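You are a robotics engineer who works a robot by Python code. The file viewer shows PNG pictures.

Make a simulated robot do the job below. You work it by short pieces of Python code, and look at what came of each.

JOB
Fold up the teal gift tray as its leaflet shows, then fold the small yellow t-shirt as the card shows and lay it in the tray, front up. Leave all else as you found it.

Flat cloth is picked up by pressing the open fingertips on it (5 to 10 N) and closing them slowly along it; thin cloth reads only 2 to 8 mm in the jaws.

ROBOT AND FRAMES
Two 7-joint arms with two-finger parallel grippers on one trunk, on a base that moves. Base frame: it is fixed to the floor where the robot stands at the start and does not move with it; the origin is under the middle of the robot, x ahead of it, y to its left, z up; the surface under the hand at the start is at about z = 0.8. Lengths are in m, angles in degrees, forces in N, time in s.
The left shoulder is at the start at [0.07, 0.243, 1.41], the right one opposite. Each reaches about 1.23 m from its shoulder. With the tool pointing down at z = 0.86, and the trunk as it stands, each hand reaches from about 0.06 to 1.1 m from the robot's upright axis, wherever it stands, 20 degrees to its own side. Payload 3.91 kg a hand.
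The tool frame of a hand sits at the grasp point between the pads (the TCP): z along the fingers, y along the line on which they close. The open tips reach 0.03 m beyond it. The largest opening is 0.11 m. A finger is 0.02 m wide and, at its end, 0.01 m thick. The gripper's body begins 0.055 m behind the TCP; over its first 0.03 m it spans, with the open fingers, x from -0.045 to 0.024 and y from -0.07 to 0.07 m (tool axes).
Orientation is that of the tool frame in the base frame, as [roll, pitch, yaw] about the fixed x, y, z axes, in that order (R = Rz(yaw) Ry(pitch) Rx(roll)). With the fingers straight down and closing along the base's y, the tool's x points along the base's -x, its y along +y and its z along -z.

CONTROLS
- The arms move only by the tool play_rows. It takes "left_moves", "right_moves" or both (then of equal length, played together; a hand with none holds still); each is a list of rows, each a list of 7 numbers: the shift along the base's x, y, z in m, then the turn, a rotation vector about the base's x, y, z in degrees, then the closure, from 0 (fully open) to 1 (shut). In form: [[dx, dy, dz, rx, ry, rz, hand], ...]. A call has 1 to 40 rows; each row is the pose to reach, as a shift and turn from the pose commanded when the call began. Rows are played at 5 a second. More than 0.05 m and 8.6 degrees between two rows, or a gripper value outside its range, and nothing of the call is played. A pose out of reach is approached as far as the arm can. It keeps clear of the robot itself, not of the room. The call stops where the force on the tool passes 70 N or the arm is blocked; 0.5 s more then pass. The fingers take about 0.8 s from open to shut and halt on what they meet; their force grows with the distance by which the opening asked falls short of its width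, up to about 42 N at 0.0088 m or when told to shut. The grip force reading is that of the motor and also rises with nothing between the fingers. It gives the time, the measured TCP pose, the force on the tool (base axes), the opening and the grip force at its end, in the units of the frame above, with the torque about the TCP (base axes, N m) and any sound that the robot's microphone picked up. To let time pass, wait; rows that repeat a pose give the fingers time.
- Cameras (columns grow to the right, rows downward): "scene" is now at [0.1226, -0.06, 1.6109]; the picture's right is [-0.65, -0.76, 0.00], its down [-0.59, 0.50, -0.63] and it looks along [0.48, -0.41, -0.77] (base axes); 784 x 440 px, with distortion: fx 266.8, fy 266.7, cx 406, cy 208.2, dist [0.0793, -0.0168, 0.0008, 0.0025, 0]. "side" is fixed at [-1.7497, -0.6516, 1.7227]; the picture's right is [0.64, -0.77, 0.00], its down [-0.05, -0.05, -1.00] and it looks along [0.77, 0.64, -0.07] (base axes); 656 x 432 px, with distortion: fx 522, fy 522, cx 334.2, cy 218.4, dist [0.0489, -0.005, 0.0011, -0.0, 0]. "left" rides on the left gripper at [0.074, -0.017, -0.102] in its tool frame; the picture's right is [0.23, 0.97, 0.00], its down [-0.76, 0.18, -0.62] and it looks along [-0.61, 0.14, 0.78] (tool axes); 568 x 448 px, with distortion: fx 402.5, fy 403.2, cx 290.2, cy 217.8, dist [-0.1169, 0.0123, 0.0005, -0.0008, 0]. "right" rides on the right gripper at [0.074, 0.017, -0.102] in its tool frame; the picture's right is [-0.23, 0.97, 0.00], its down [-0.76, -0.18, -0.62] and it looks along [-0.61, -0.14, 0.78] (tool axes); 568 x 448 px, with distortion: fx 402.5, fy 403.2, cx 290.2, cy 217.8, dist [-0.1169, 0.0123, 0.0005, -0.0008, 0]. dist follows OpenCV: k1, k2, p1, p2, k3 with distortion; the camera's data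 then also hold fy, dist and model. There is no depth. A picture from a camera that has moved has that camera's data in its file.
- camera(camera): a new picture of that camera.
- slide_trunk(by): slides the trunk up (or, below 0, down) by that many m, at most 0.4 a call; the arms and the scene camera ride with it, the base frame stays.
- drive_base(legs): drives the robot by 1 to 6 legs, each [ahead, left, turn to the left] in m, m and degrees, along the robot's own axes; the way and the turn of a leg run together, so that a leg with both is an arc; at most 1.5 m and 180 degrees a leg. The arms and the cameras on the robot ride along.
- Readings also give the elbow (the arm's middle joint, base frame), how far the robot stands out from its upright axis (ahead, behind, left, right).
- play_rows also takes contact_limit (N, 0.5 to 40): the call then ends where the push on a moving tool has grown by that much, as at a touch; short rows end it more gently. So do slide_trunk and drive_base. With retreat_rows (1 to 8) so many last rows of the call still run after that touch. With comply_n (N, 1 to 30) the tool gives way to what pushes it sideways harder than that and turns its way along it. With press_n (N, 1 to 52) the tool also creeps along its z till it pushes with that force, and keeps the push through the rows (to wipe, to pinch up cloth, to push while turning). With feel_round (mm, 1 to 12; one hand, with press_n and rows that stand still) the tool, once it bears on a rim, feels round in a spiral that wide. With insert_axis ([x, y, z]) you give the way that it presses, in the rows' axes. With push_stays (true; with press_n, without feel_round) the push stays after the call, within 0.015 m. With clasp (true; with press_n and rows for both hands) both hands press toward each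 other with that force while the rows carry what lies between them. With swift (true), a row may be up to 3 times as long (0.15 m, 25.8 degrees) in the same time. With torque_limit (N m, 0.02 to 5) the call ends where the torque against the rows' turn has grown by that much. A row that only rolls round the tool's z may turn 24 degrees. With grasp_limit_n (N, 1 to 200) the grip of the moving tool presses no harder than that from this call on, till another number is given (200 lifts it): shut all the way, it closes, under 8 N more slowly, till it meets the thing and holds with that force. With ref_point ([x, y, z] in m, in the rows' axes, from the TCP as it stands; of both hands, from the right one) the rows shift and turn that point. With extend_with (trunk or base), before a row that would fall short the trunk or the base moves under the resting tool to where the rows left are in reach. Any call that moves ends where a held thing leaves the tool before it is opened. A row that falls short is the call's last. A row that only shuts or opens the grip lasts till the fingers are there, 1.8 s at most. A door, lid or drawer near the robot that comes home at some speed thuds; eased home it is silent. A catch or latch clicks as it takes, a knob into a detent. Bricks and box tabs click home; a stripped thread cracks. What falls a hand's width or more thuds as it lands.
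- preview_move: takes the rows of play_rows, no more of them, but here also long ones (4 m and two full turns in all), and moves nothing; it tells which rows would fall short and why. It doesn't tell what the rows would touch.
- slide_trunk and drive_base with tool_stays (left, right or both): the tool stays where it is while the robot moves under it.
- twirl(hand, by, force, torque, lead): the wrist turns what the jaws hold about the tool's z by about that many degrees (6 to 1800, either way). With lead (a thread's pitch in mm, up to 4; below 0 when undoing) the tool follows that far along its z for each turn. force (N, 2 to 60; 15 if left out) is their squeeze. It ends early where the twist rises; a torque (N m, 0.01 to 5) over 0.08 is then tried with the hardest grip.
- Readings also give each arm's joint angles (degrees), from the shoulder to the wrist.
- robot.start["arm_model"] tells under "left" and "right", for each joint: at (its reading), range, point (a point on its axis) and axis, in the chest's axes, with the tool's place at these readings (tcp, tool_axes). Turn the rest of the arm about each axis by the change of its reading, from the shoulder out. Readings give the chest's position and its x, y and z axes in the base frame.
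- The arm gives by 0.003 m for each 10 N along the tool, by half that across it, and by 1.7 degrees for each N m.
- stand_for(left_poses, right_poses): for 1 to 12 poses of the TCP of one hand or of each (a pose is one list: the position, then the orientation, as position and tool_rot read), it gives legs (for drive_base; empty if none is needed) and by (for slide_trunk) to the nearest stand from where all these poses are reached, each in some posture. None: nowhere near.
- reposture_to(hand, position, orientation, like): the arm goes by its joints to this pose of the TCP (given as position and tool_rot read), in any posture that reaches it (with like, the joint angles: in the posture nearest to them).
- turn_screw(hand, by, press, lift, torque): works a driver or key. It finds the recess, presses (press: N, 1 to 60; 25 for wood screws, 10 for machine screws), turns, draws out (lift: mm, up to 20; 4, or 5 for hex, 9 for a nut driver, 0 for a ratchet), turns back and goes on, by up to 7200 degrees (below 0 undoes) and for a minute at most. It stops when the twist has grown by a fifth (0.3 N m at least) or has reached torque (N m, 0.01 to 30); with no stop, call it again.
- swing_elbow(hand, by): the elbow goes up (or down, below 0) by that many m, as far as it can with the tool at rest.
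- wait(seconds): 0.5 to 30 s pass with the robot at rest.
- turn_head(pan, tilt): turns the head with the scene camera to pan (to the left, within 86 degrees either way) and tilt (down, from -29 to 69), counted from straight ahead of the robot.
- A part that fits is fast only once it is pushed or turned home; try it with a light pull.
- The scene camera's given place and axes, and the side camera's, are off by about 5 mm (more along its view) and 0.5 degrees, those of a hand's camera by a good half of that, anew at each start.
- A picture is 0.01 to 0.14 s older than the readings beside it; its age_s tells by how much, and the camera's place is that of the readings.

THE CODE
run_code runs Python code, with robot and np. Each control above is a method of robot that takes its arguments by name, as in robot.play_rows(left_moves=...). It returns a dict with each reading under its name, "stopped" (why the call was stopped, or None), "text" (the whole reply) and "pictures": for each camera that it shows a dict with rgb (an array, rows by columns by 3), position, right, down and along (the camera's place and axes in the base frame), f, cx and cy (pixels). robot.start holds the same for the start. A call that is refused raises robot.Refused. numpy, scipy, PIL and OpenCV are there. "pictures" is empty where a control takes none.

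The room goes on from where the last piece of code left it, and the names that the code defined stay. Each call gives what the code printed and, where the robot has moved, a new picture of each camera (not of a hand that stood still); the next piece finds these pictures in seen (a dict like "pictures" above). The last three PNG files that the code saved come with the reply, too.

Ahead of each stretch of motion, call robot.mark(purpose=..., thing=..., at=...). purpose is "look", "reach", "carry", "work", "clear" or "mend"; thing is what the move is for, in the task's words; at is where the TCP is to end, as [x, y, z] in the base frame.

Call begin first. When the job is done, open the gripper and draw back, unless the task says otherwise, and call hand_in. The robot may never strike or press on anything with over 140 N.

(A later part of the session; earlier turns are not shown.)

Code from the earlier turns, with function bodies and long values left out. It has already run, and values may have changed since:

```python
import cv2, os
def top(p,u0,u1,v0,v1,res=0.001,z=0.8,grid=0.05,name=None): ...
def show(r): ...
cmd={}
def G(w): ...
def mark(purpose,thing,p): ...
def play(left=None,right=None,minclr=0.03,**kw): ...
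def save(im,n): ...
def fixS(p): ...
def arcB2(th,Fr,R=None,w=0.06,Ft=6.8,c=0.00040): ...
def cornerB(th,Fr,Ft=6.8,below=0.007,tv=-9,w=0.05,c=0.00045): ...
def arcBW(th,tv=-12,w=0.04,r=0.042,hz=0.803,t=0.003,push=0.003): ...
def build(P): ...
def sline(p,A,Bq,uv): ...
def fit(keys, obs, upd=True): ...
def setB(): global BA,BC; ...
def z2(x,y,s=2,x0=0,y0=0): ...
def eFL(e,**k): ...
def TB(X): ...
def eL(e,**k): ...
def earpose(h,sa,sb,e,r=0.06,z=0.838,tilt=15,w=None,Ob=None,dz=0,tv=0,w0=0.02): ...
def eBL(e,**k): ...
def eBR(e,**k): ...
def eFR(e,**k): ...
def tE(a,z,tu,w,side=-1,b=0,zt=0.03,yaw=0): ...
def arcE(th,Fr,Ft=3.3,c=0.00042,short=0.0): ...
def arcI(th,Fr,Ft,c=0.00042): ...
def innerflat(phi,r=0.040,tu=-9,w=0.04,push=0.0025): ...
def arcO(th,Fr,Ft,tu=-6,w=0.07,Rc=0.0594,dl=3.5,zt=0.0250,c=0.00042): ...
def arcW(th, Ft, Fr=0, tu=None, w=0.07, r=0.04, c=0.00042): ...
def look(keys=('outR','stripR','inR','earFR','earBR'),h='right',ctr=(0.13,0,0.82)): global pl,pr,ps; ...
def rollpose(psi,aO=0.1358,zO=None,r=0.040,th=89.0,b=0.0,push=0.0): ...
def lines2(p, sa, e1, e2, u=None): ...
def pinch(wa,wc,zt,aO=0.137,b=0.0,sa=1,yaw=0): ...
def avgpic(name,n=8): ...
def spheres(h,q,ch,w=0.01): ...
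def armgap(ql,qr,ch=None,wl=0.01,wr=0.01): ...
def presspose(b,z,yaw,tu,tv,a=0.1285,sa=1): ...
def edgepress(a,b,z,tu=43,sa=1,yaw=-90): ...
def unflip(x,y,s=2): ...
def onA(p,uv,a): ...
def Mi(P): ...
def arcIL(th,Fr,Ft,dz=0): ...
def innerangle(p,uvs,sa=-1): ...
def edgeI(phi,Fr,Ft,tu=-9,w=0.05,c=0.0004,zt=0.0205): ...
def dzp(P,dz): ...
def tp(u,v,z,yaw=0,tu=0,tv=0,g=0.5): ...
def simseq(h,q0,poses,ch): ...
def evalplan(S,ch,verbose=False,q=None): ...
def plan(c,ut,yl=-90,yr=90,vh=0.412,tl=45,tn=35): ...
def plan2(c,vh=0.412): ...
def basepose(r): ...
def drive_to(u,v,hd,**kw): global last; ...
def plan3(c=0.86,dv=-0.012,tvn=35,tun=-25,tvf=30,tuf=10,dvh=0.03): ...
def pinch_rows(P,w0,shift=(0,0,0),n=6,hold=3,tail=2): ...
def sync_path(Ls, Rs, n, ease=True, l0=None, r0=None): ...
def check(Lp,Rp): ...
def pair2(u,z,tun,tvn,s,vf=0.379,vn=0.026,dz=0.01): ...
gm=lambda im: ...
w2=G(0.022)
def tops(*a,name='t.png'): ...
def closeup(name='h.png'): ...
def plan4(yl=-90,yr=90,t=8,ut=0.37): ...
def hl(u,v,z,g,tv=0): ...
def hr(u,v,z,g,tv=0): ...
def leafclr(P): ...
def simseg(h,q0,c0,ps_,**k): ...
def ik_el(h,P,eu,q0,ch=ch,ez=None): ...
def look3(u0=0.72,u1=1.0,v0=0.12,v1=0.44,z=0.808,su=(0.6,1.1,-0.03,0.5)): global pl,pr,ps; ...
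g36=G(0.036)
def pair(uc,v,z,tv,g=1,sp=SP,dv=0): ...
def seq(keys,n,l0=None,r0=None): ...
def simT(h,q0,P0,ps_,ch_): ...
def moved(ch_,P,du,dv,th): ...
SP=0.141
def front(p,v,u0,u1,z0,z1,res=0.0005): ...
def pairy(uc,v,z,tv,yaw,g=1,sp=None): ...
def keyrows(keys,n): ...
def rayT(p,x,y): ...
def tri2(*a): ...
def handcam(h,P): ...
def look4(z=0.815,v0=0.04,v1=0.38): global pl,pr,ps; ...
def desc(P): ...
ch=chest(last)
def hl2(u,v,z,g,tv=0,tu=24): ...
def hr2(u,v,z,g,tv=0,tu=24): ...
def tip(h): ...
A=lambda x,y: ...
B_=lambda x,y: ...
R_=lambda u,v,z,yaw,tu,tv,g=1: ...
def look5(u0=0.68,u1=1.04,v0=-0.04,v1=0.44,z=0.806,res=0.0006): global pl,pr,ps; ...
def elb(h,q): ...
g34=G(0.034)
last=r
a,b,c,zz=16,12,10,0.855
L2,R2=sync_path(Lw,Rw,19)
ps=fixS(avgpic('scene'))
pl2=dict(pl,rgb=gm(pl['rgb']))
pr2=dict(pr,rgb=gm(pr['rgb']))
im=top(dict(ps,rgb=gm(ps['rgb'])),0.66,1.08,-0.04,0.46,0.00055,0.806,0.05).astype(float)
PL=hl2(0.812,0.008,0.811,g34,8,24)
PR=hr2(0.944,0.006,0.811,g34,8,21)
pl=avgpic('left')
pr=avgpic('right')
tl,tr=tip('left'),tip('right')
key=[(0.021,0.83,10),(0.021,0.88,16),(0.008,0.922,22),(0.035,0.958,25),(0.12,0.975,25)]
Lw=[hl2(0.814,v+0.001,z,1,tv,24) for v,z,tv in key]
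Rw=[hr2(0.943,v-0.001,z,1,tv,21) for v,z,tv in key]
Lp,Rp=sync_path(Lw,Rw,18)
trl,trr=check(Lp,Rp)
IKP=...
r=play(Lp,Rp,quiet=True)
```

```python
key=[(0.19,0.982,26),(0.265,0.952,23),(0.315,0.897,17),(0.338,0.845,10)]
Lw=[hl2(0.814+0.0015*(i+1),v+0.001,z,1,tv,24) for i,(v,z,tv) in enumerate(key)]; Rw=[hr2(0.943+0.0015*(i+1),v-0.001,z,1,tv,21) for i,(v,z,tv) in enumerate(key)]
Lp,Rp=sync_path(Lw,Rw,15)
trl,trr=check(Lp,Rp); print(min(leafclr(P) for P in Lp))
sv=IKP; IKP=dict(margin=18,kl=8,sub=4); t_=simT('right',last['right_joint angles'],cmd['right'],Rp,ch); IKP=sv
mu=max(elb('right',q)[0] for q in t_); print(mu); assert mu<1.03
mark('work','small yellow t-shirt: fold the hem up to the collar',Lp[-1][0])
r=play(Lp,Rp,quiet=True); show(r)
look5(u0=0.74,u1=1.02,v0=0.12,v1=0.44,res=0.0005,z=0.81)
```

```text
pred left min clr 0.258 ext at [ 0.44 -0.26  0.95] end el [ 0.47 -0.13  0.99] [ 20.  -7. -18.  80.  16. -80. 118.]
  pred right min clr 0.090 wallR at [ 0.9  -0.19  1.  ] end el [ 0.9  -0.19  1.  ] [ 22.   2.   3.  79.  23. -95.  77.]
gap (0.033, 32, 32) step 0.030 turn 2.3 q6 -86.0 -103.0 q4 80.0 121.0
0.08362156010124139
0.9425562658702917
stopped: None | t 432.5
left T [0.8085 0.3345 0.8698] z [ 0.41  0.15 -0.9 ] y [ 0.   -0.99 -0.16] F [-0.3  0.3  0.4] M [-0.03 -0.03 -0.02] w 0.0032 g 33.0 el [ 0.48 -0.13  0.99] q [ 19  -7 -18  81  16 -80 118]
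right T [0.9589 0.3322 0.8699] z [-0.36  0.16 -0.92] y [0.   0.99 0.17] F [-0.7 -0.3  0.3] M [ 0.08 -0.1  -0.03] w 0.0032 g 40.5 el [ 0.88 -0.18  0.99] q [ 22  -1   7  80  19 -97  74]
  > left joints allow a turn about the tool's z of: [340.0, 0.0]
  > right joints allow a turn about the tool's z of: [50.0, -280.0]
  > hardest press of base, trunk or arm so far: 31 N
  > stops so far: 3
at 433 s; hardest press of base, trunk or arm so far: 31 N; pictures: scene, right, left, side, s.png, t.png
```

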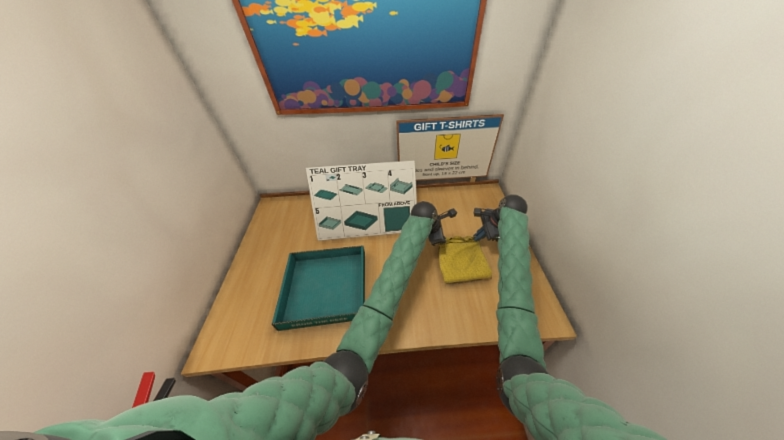

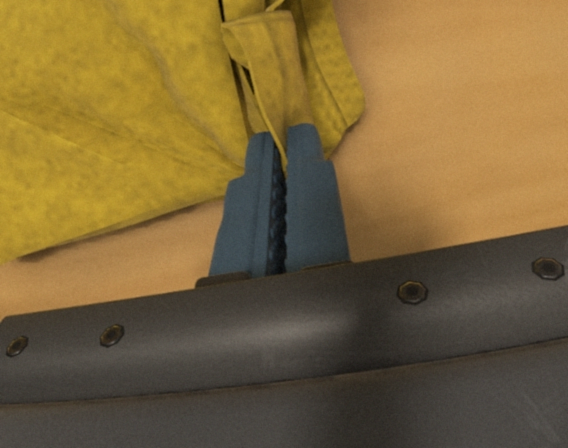

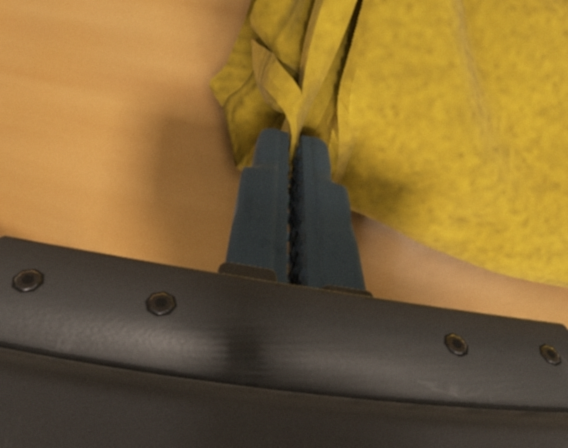

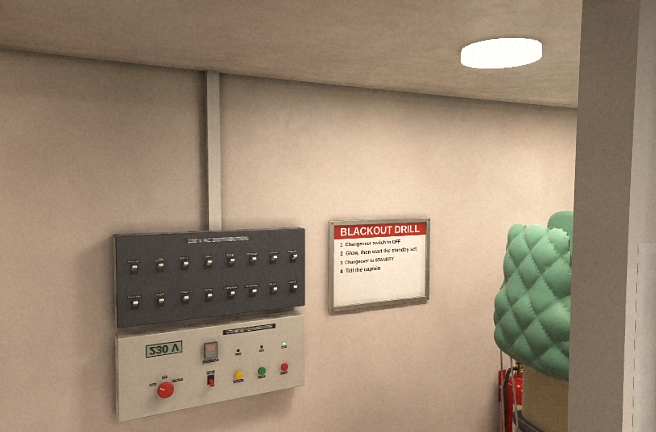

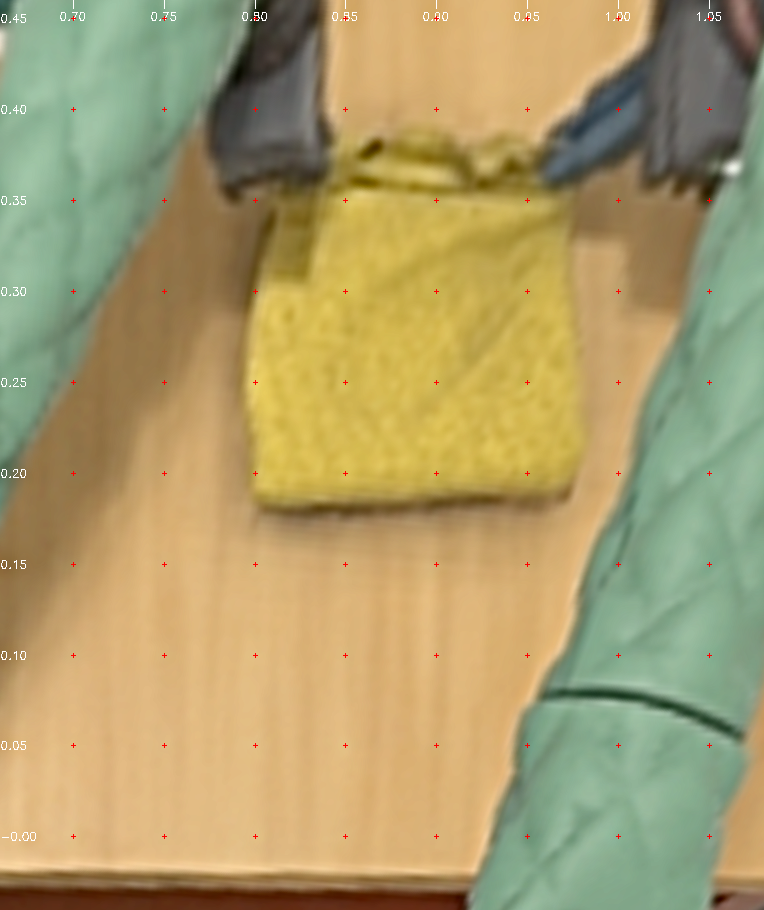

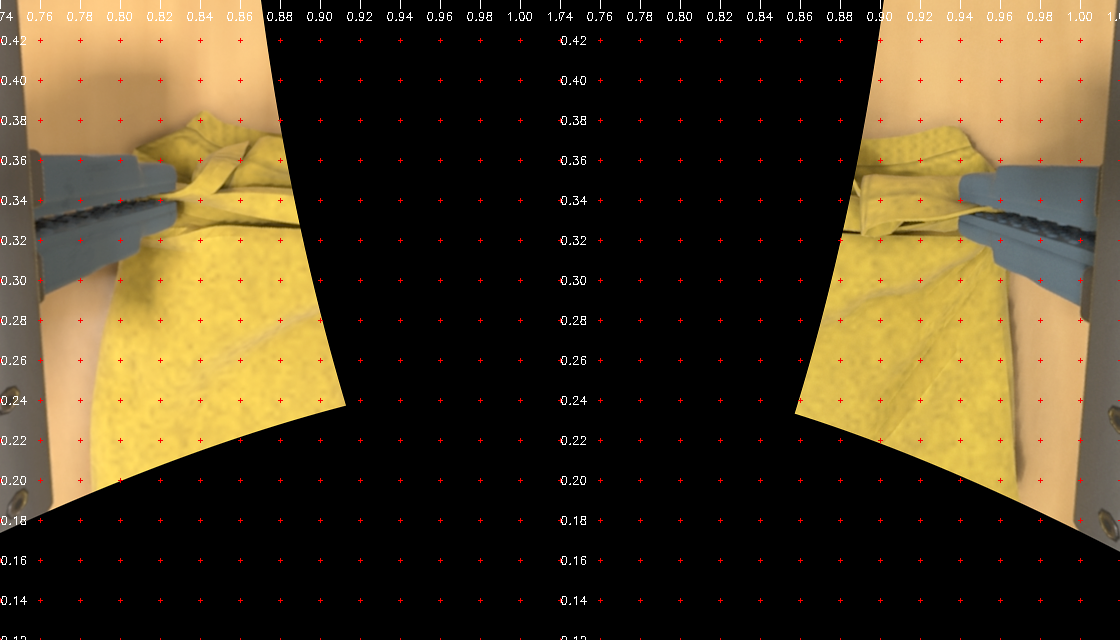

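```python
k1=[(0.30,0.905,18,0),(0.235,0.955,24,0.002),(0.15,0.975,26,0.004)]
k2=[(0.195,0.965,25,0.006),(0.24,0.938,22,0.008),(0.285,0.89,17,0.010),(0.309,0.846,10,0.010)]
mk=lambda K:([hl2(0.821,v+0.001,z,1,tv,24) for v,z,tv,d in K],[hr2(0.949,v-0.001-d,z,1,tv,21) for v,z,tv,d in K])
L1,R1=sync_path(*mk(k1),11); L2,R2=sync_path(*mk(k2),12,l0=L1[-1],r0=R1[-1])
Lp,Rp=L1+L2,R1+R2
trl,trr=check(Lp,Rp)
sv=IKP; IKP=dict(margin=18,kl=8,sub=4); t_=simT('right',last['right_joint angles'],cmd['right'],Rp,ch); IKP=sv
mu=max(elb('right',q)[0] for q in t_); print(mu); assert mu<1.03
mark('mend','small yellow t-shirt: set the half fold to 22 cm',Lp[-1][0])
r=play(Lp,Rp,quiet=True); show(r)
look5(u0=0.74,u1=1.02,v0=0.12,v1=0.44,res=0.0005,z=0.81)
```

```text
pred left min clr 0.262 ext at [ 0.45 -0.23  0.95] end el [ 0.47 -0.15  0.98] [ 17.  -7. -19.  85.  15. -81. 119.]
  pred right min clr 0.090 wallR at [ 0.89 -0.22  0.98] end el [ 0.89 -0.22  0.98] [ 17.   1.   5.  86.  22. -98.  77.]
gap (0.032, 32, 32) step 0.036 turn 3.0 q6 -85.0 -102.0 q4 83.0 120.0
0.9355578485445485
stopped: None | t 437.6
left T [0.8095 0.3058 0.8707] z [ 0.41  0.15 -0.9 ] y [ 0.   -0.99 -0.17] F [-0.4 -0.1  0.4] M [ 0.01 -0.04  0.  ] w 0.0032 g 32.1 el [ 0.47 -0.16  0.98] q [ 16  -7 -20  84  16 -81 119]
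right T [0.9597 0.2935 0.8715] z [-0.36  0.16 -0.92] y [0.   0.99 0.17] F [-1.1 -0.5  0.7] M [ 0.1  -0.17 -0.05] w 0.0032 g 41.1 el [ 0.87 -0.22  0.98] q [ 18  -2   8  86  19 -99  74]
  > left joints allow a turn about the tool's z of: [360.0, 0.0]
  > right joints allow a turn about the tool's z of: [40.0, -280.0]
  > hardest press of base, trunk or arm so far: 31 N
  > stops so far: 3
at 438 s; hardest press of base, trunk or arm so far: 31 N; pictures: scene, right, left, side, s.png, t.png
```

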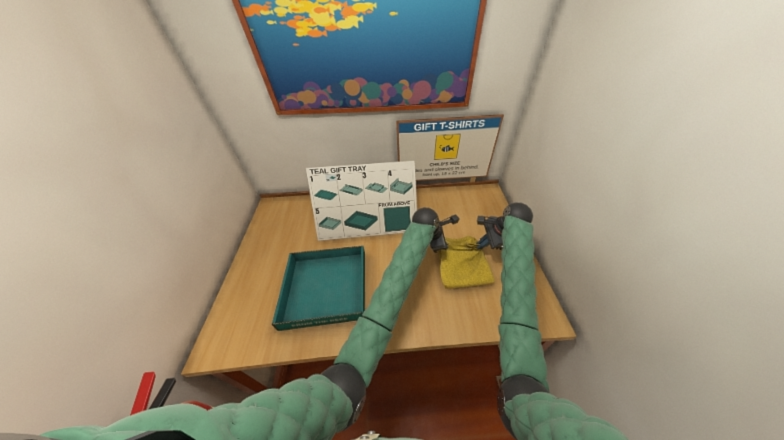

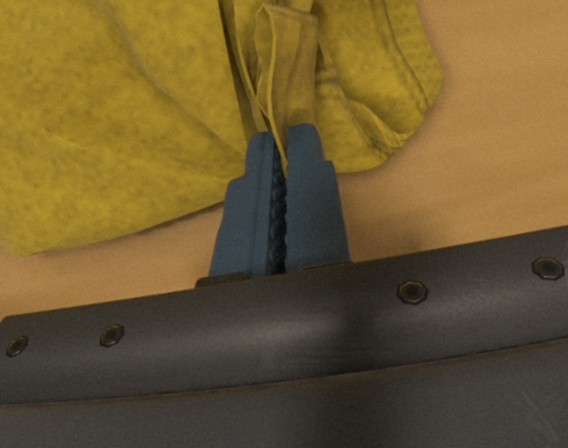

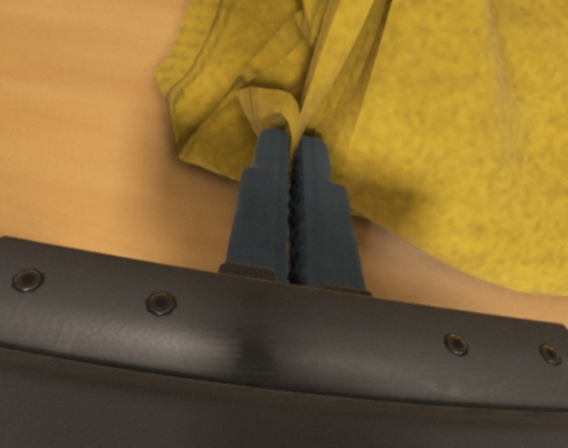

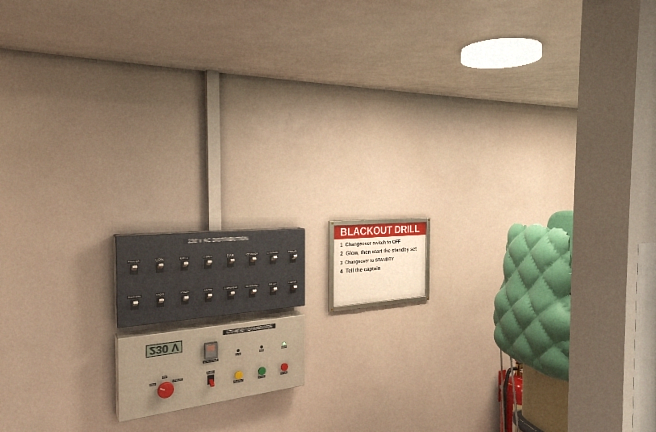

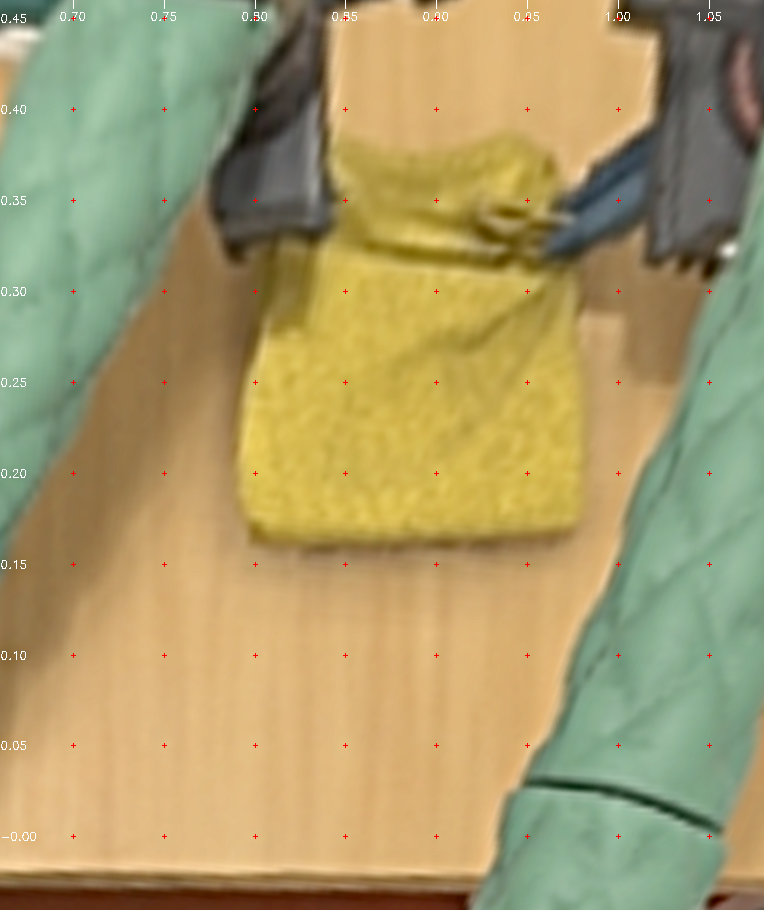

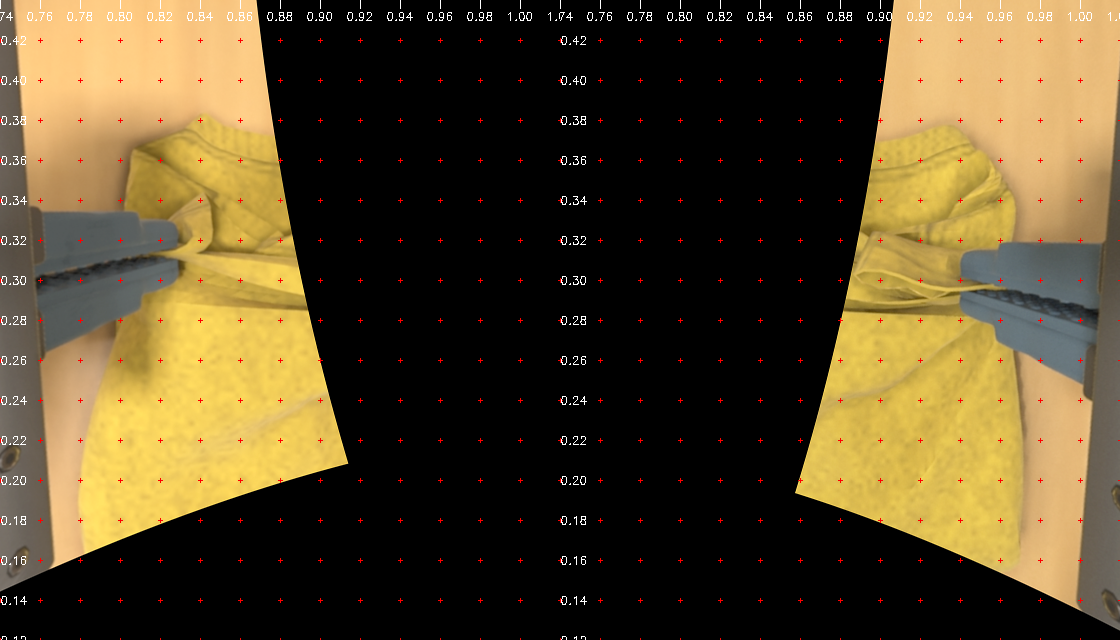

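```python
import inspect
print(tip('left'),tip('right'),SP,w2,g34,g36)
```

```text
[0.821 0.31  0.846] [0.949 0.298 0.846] 0.141 0.8 0.6909090909090909 0.6727272727272727
at 438 s; hardest press of base, trunk or arm so far: 31 N; pictures: none, as the robot has not moved
```

```python
look5(0.74,1.02,0.10,0.44,0.81,0.0005)
closeup()
```

```text
at 438 s; hardest press of base, trunk or arm so far: 31 N; pictures: s.png, t.png, h.png
```

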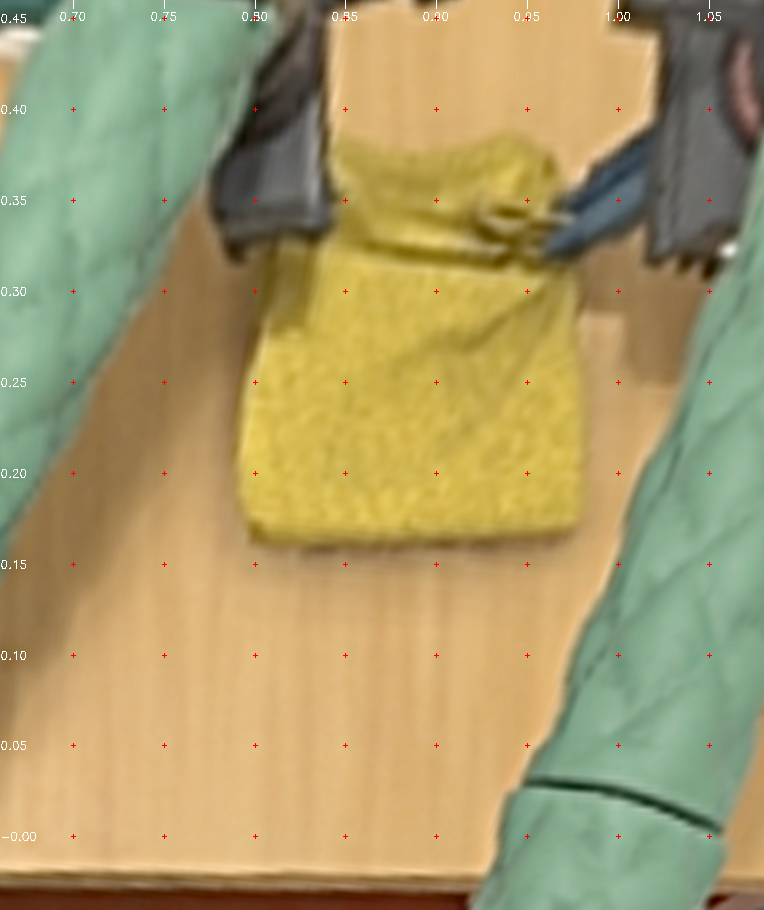

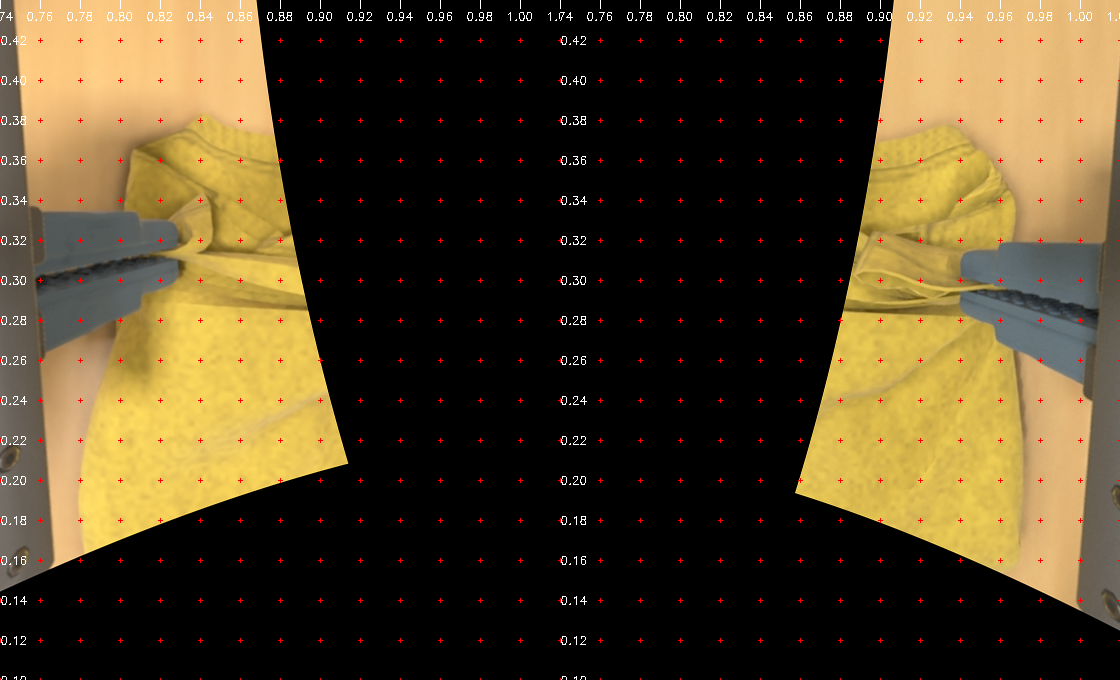

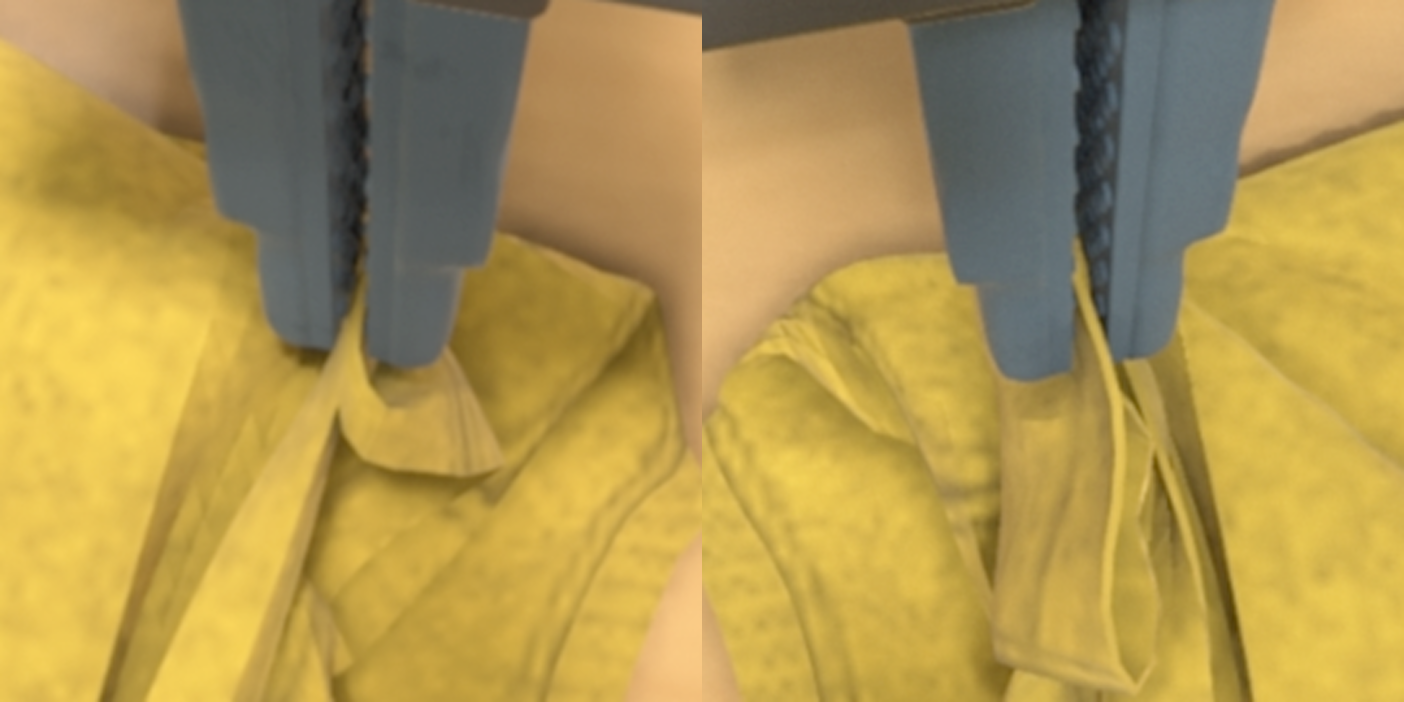

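```python
mark('carry','yellow t-shirt hem',(0.885,0.315,0.856))
Lp,Rp=sync_path([hl2(0.820,0.318,0.828,1,10,24)],[hr2(0.950,0.307,0.828,1,10,21)],4)
check(Lp,Rp)
r=play(Lp,Rp)
pl=avgpic('left'); pr=avgpic('right'); closeup()
```

```text
pred left min clr 0.280 ext at [ 0.47 -0.15  0.98] end el [ 0.47 -0.15  0.98] [ 17.  -7. -19.  82.  16. -79. 118.]
  pred right min clr 0.089 wallR at [ 0.87 -0.21  0.98] end el [ 0.87 -0.21  0.98] [ 18.  -1.   8.  82.  19. -97.  74.]
gap (0.032, 32, 32) step 0.007 turn 0.0 q6 -81.0 -99.0 q4 82.0 85.0
  pred left min clr 0.280 ext at [ 0.47 -0.15  0.98] end el [ 0.47 -0.15  0.98] [ 17.  -7. -19.  82.  16. -79. 118.]
  pred right min clr 0.089 wallR at [ 0.87 -0.21  0.98] end el [ 0.87 -0.21  0.98] [ 18.  -1.   8.  82.  19. -97.  74.]
stopped: None | t 438.8
left T [0.808  0.3133 0.853 ] z [ 0.41  0.15 -0.9 ] y [ 0.   -0.99 -0.17] F [-0.1  0.4  0.8] M [-0.07 -0.02 -0.05] w 0.0032 g 32.4 el [ 0.47 -0.15  0.98] q [ 17  -7 -19  82  16 -79 118]
right T [0.9605 0.3021 0.8534] z [-0.36  0.16 -0.92] y [0.   0.99 0.17] F [-0.9 -0.9  0.8] M [ 0.12 -0.08 -0.04] w 0.0032 g 41.3 el [ 0.87 -0.21  0.98] q [ 18  -1   8  82  19 -97  74]
  > left joints allow a turn about the tool's z of: [360.0, 0.0]
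  > right joints allow a turn about the tool's z of: [40.0, -280.0]
  > hardest press of base, trunk or arm so far: 31 N
  > stops so far: 3
at 439 s; hardest press of base, trunk or arm so far: 31 N; pictures: scene, right, left, side, h.png
```

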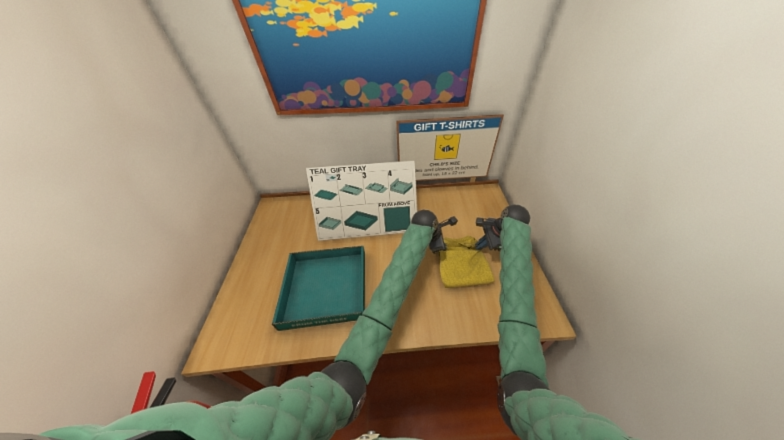

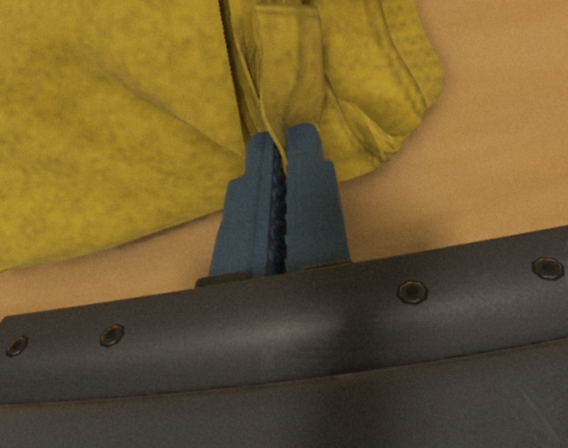

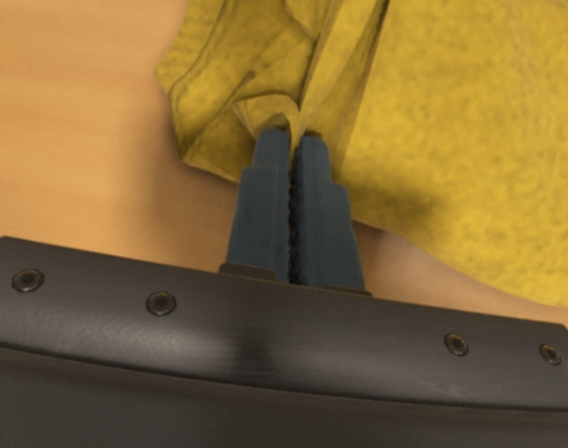

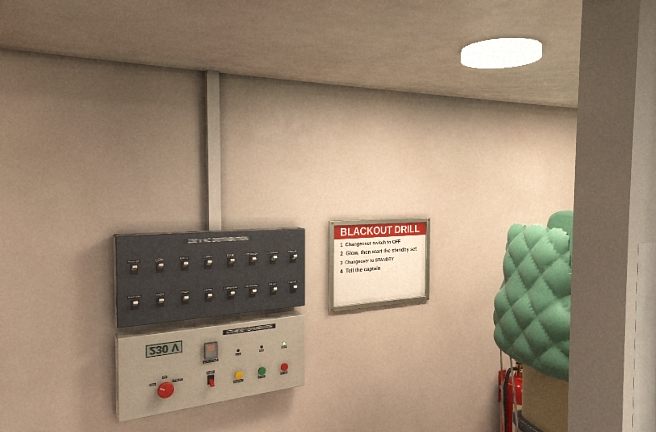

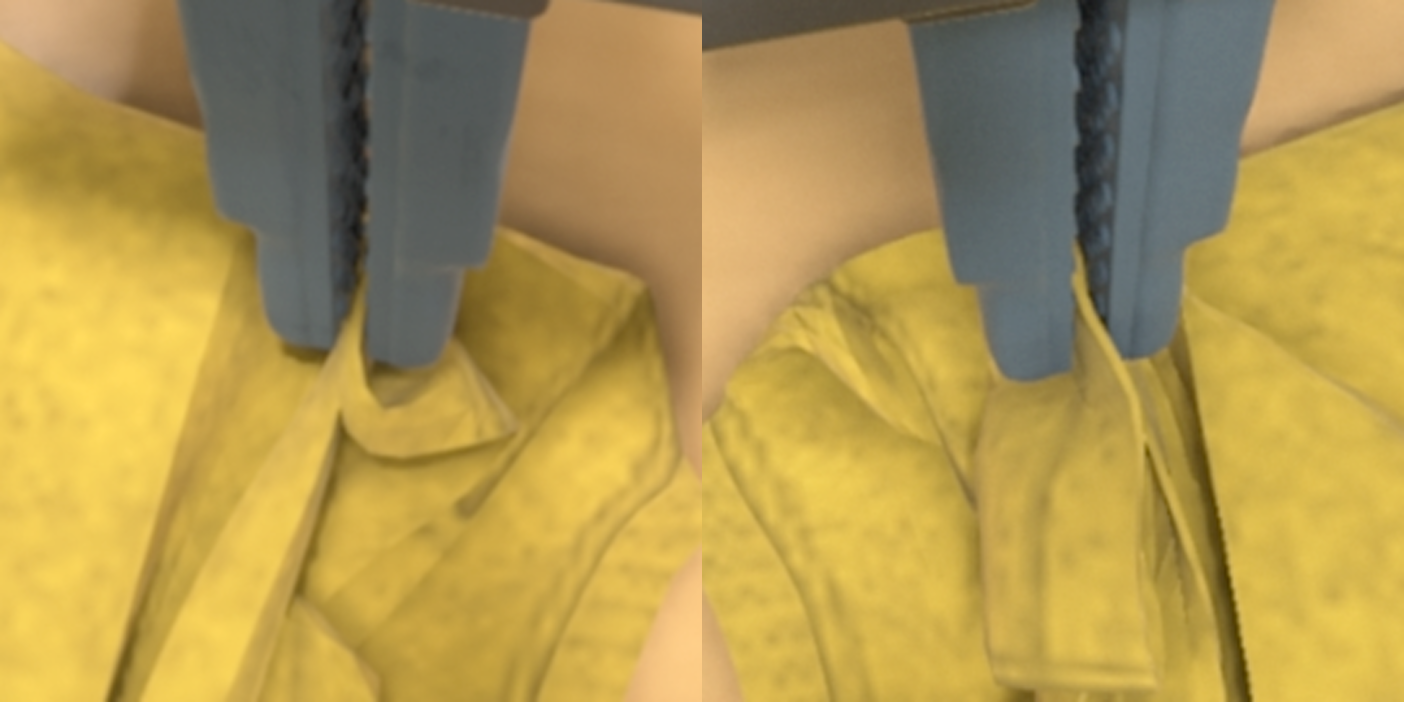

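```python
g22=G(0.022)
mark('clear','yellow t-shirt hem',(0.885,0.355,0.87))
L0=hl2(0.820,0.319,0.827,g22,10,24); R0=hr2(0.950,0.308,0.827,g22,10,21)
Lp,Rp=sync_path([hl2(0.825,0.340,0.826,g22,10,24),hl2(0.830,0.360,0.828,g22,10,24),hl2(0.828,0.370,0.850,g22,10,24)],
                [hr2(0.948,0.329,0.826,g22,10,21),hr2(0.946,0.349,0.828,g22,10,21),hr2(0.946,0.359,0.850,g22,10,21)],7,l0=L0,r0=R0)
Lp=[L0,L0]+Lp; Rp=[R0,R0]+Rp
check(Lp,Rp)
r=play(Lp,Rp)
look5(0.74,1.02,0.10,0.44,0.81,0.0005); closeup()
```

```text
pred left min clr 0.281 ext at [ 0.47 -0.15  0.98] end el [ 0.48 -0.1   1.  ] [ 23.  -7. -18.  76.  17. -79. 118.]
  pred right min clr 0.088 wallR at [ 0.87 -0.21  0.98] end el [ 0.87 -0.16  1.01] [ 24.  -2.   7.  77.  18. -96.  74.]
gap (0.022, 32, 32) step 0.015 turn 0.0 q6 -79.0 -97.0 q4 75.0 82.0
  pred left min clr 0.281 ext at [ 0.47 -0.15  0.98] end el [ 0.48 -0.1   1.  ] [ 23.  -7. -18.  76.  17. -79. 118.]
  pred right min clr 0.088 wallR at [ 0.87 -0.21  0.98] end el [ 0.87 -0.16  1.01] [ 24.  -2.   7.  77.  18. -96.  74.]
stopped: None | t 441.3
left T [0.8159 0.3655 0.874 ] z [ 0.41  0.15 -0.9 ] y [-0.   -0.99 -0.17] F [-0.3 -0.1  0.2] M [-0.   -0.02  0.  ] w 0.0222 g 0.0 el [ 0.49 -0.1   1.  ] q [ 23  -7 -18  76  17 -79 118]
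right T [0.9558 0.3539 0.8748] z [-0.36  0.16 -0.92] y [0.   0.99 0.17] F [-0.7 -0.3  0.1] M [ 0.06 -0.12 -0.02] w 0.0222 g 0.0 el [ 0.88 -0.16  1.  ] q [ 24  -2   7  77  18 -96  74]
  > left joints allow a turn about the tool's z of: [330.0, -10.0]
  > right joints allow a turn about the tool's z of: [60.0, -270.0]
  > hardest press of base, trunk or arm so far: 31 N
  > stops so far: 3
at 441 s; hardest press of base, trunk or arm so far: 31 N; pictures: scene, right, left, side, s.png, t.png, h.png
```

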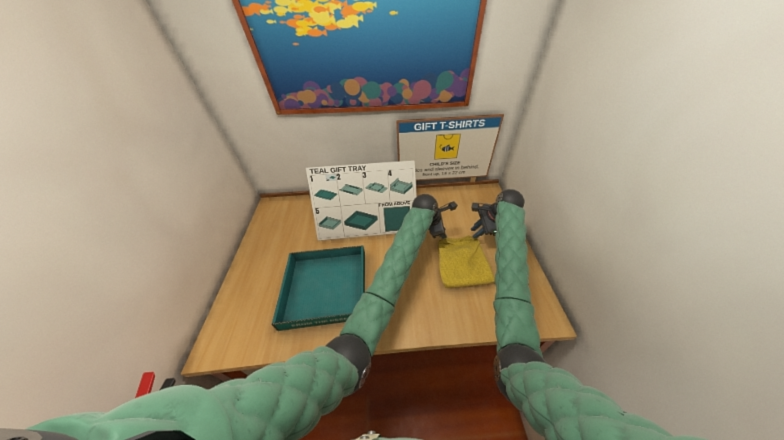

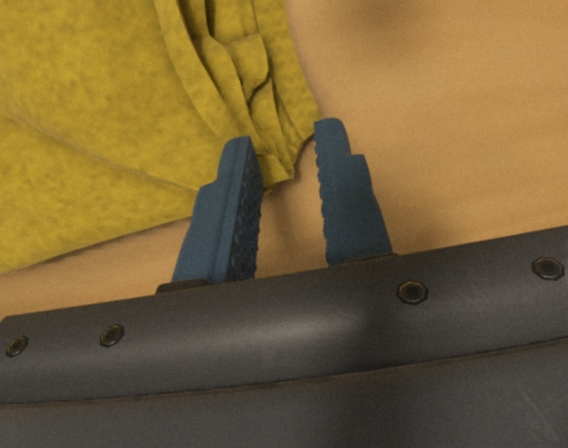

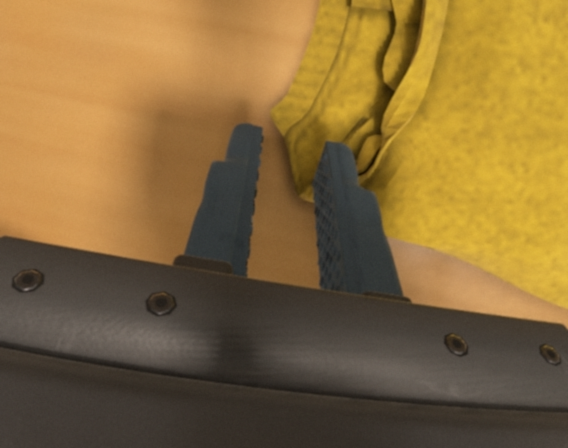

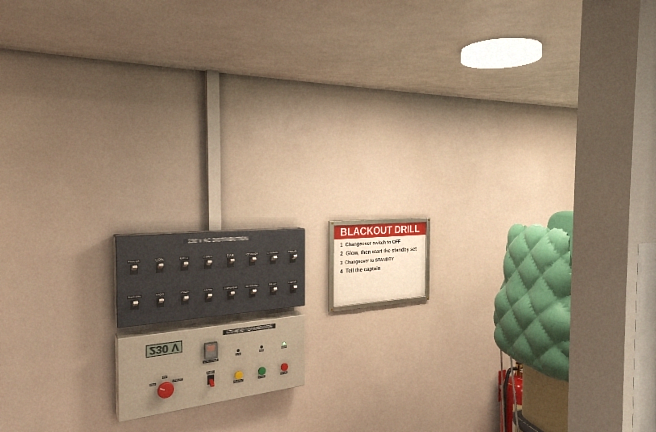

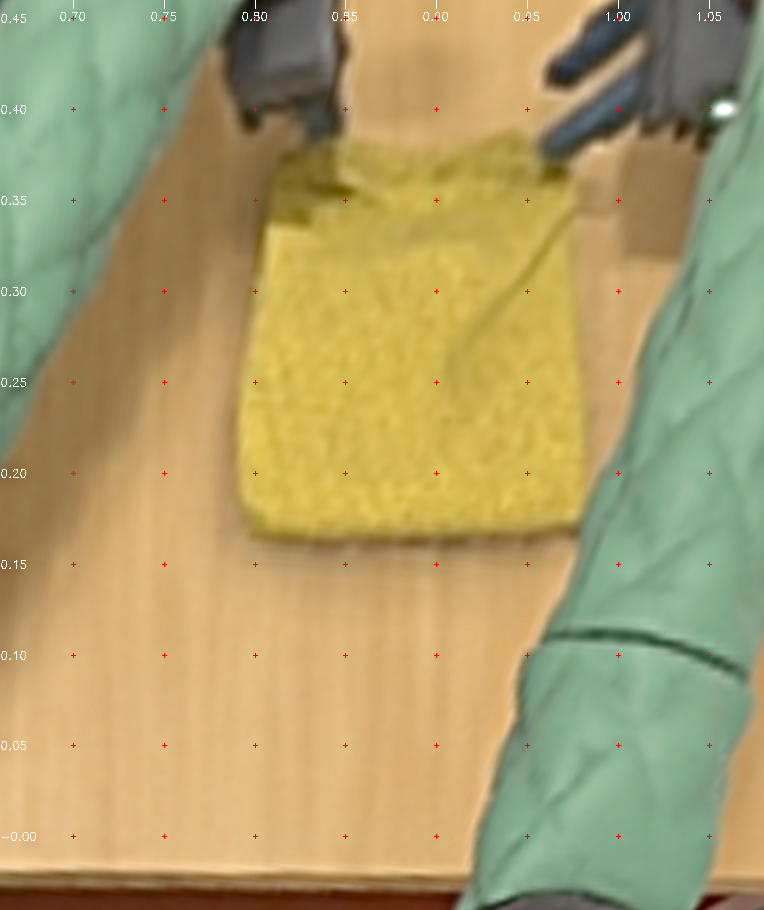

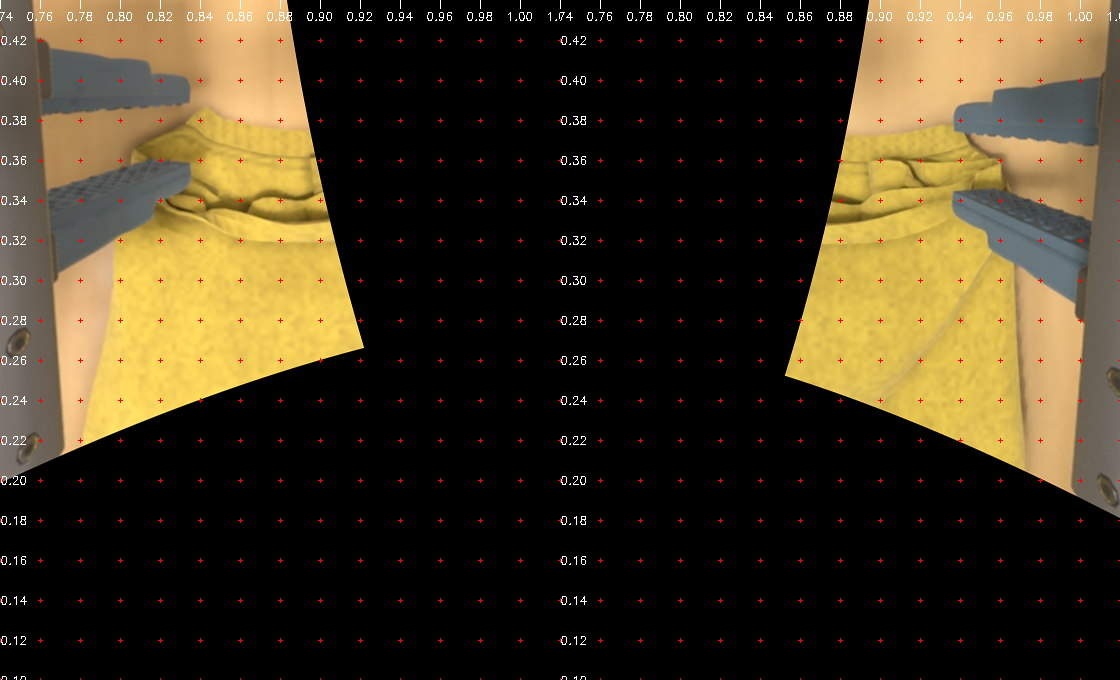

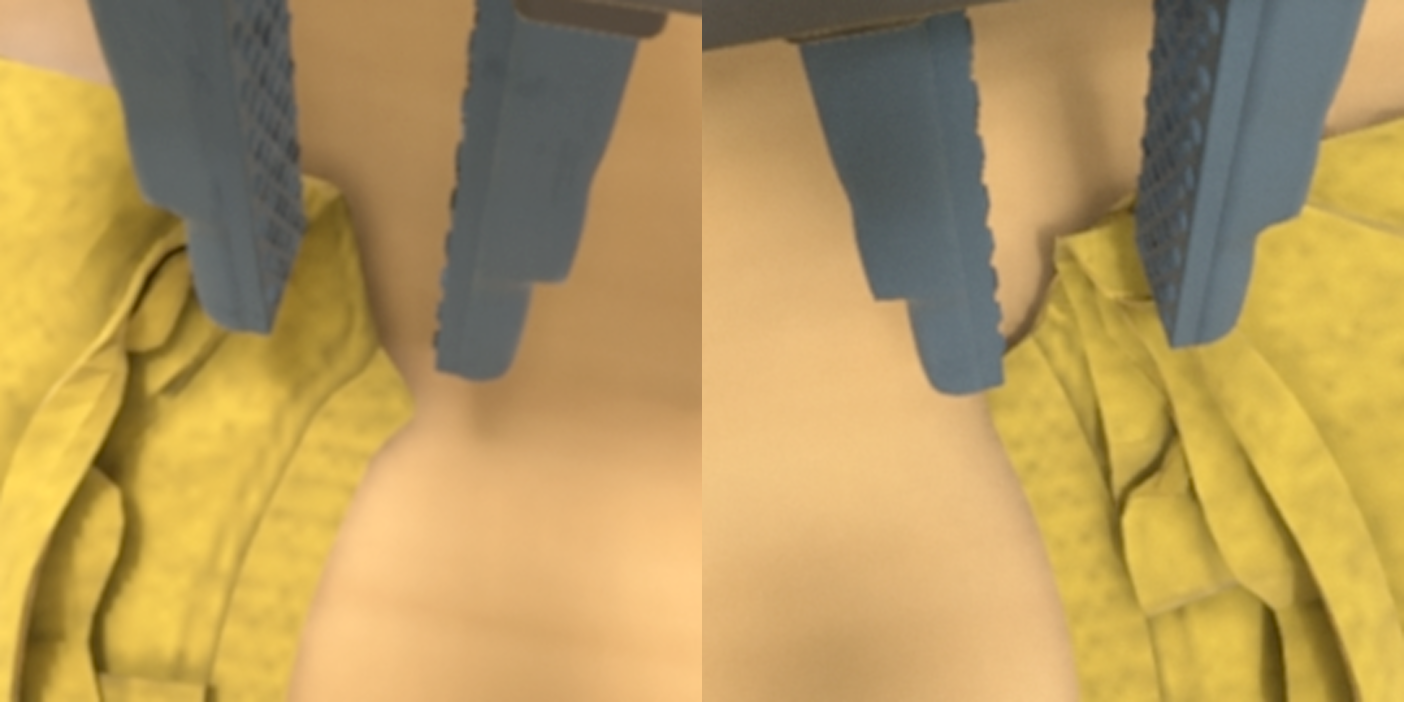

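```python
mark('reach','folded yellow t-shirt',(0.88,0.176,0.845))
Lp,Rp=sync_path([hl2(0.820,0.33,0.885,G(0.026),12,24),hl2(0.808,0.20,0.90,g36,15,24)],
                [hr2(0.948,0.325,0.885,G(0.026),12,22),hr2(0.950,0.20,0.90,g36,15,24)],8)
check(Lp,Rp)
r=play(Lp,Rp)
look5(0.74,1.02,0.10,0.44,0.81,0.0005); closeup()
```

```text
pred left min clr 0.255 ext at [ 0.44 -0.25  0.95] end el [ 0.44 -0.25  0.95] [  6.  -5. -25. 104.  10. -85. 123.]
  pred right min clr 0.078 wallR at [ 0.89 -0.32  0.95] end el [ 0.89 -0.32  0.95] [   7.    3.    7.  104.   30. -102.   78.]
gap (0.026, 32, 32) step 0.034 turn 1.1 q6 -86.0 -103.0 q4 79.0 104.0
  pred left min clr 0.255 ext at [ 0.44 -0.25  0.95] end el [ 0.44 -0.25  0.95] [  6.  -5. -25. 104.  10. -85. 123.]
  pred right min clr 0.078 wallR at [ 0.89 -0.32  0.95] end el [ 0.89 -0.32  0.95] [   7.    3.    7.  104.   30. -102.   78.]
stopped: None | t 443.4
left T [0.7962 0.1932 0.9247] z [ 0.4   0.23 -0.89] y [ 0.   -0.97 -0.25] F [-1.1  0.4  0.8] M [-0.1  -0.11 -0.07] w 0.0362 g 0.0 el [ 0.44 -0.25  0.95] q [  6  -5 -24 104   9 -86 123]
right T [0.9619 0.193  0.9241] z [-0.41  0.23 -0.88] y [0.   0.97 0.26] F [-0.8 -0.4  0.4] M [ 0.07 -0.15 -0.05] w 0.0362 g 0.0 el [ 0.85 -0.3   0.95] q [   8   -2   11  103   25 -105   73]
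  > left joints allow a turn about the tool's z of: [360.0, 0.0]
  > right joints allow a turn about the tool's z of: [20.0, -280.0]
  > hardest press of base, trunk or arm so far: 31 N
  > stops so far: 3
at 443 s; hardest press of base, trunk or arm so far: 31 N; pictures: scene, right, left, side, s.png, t.png, h.png
```

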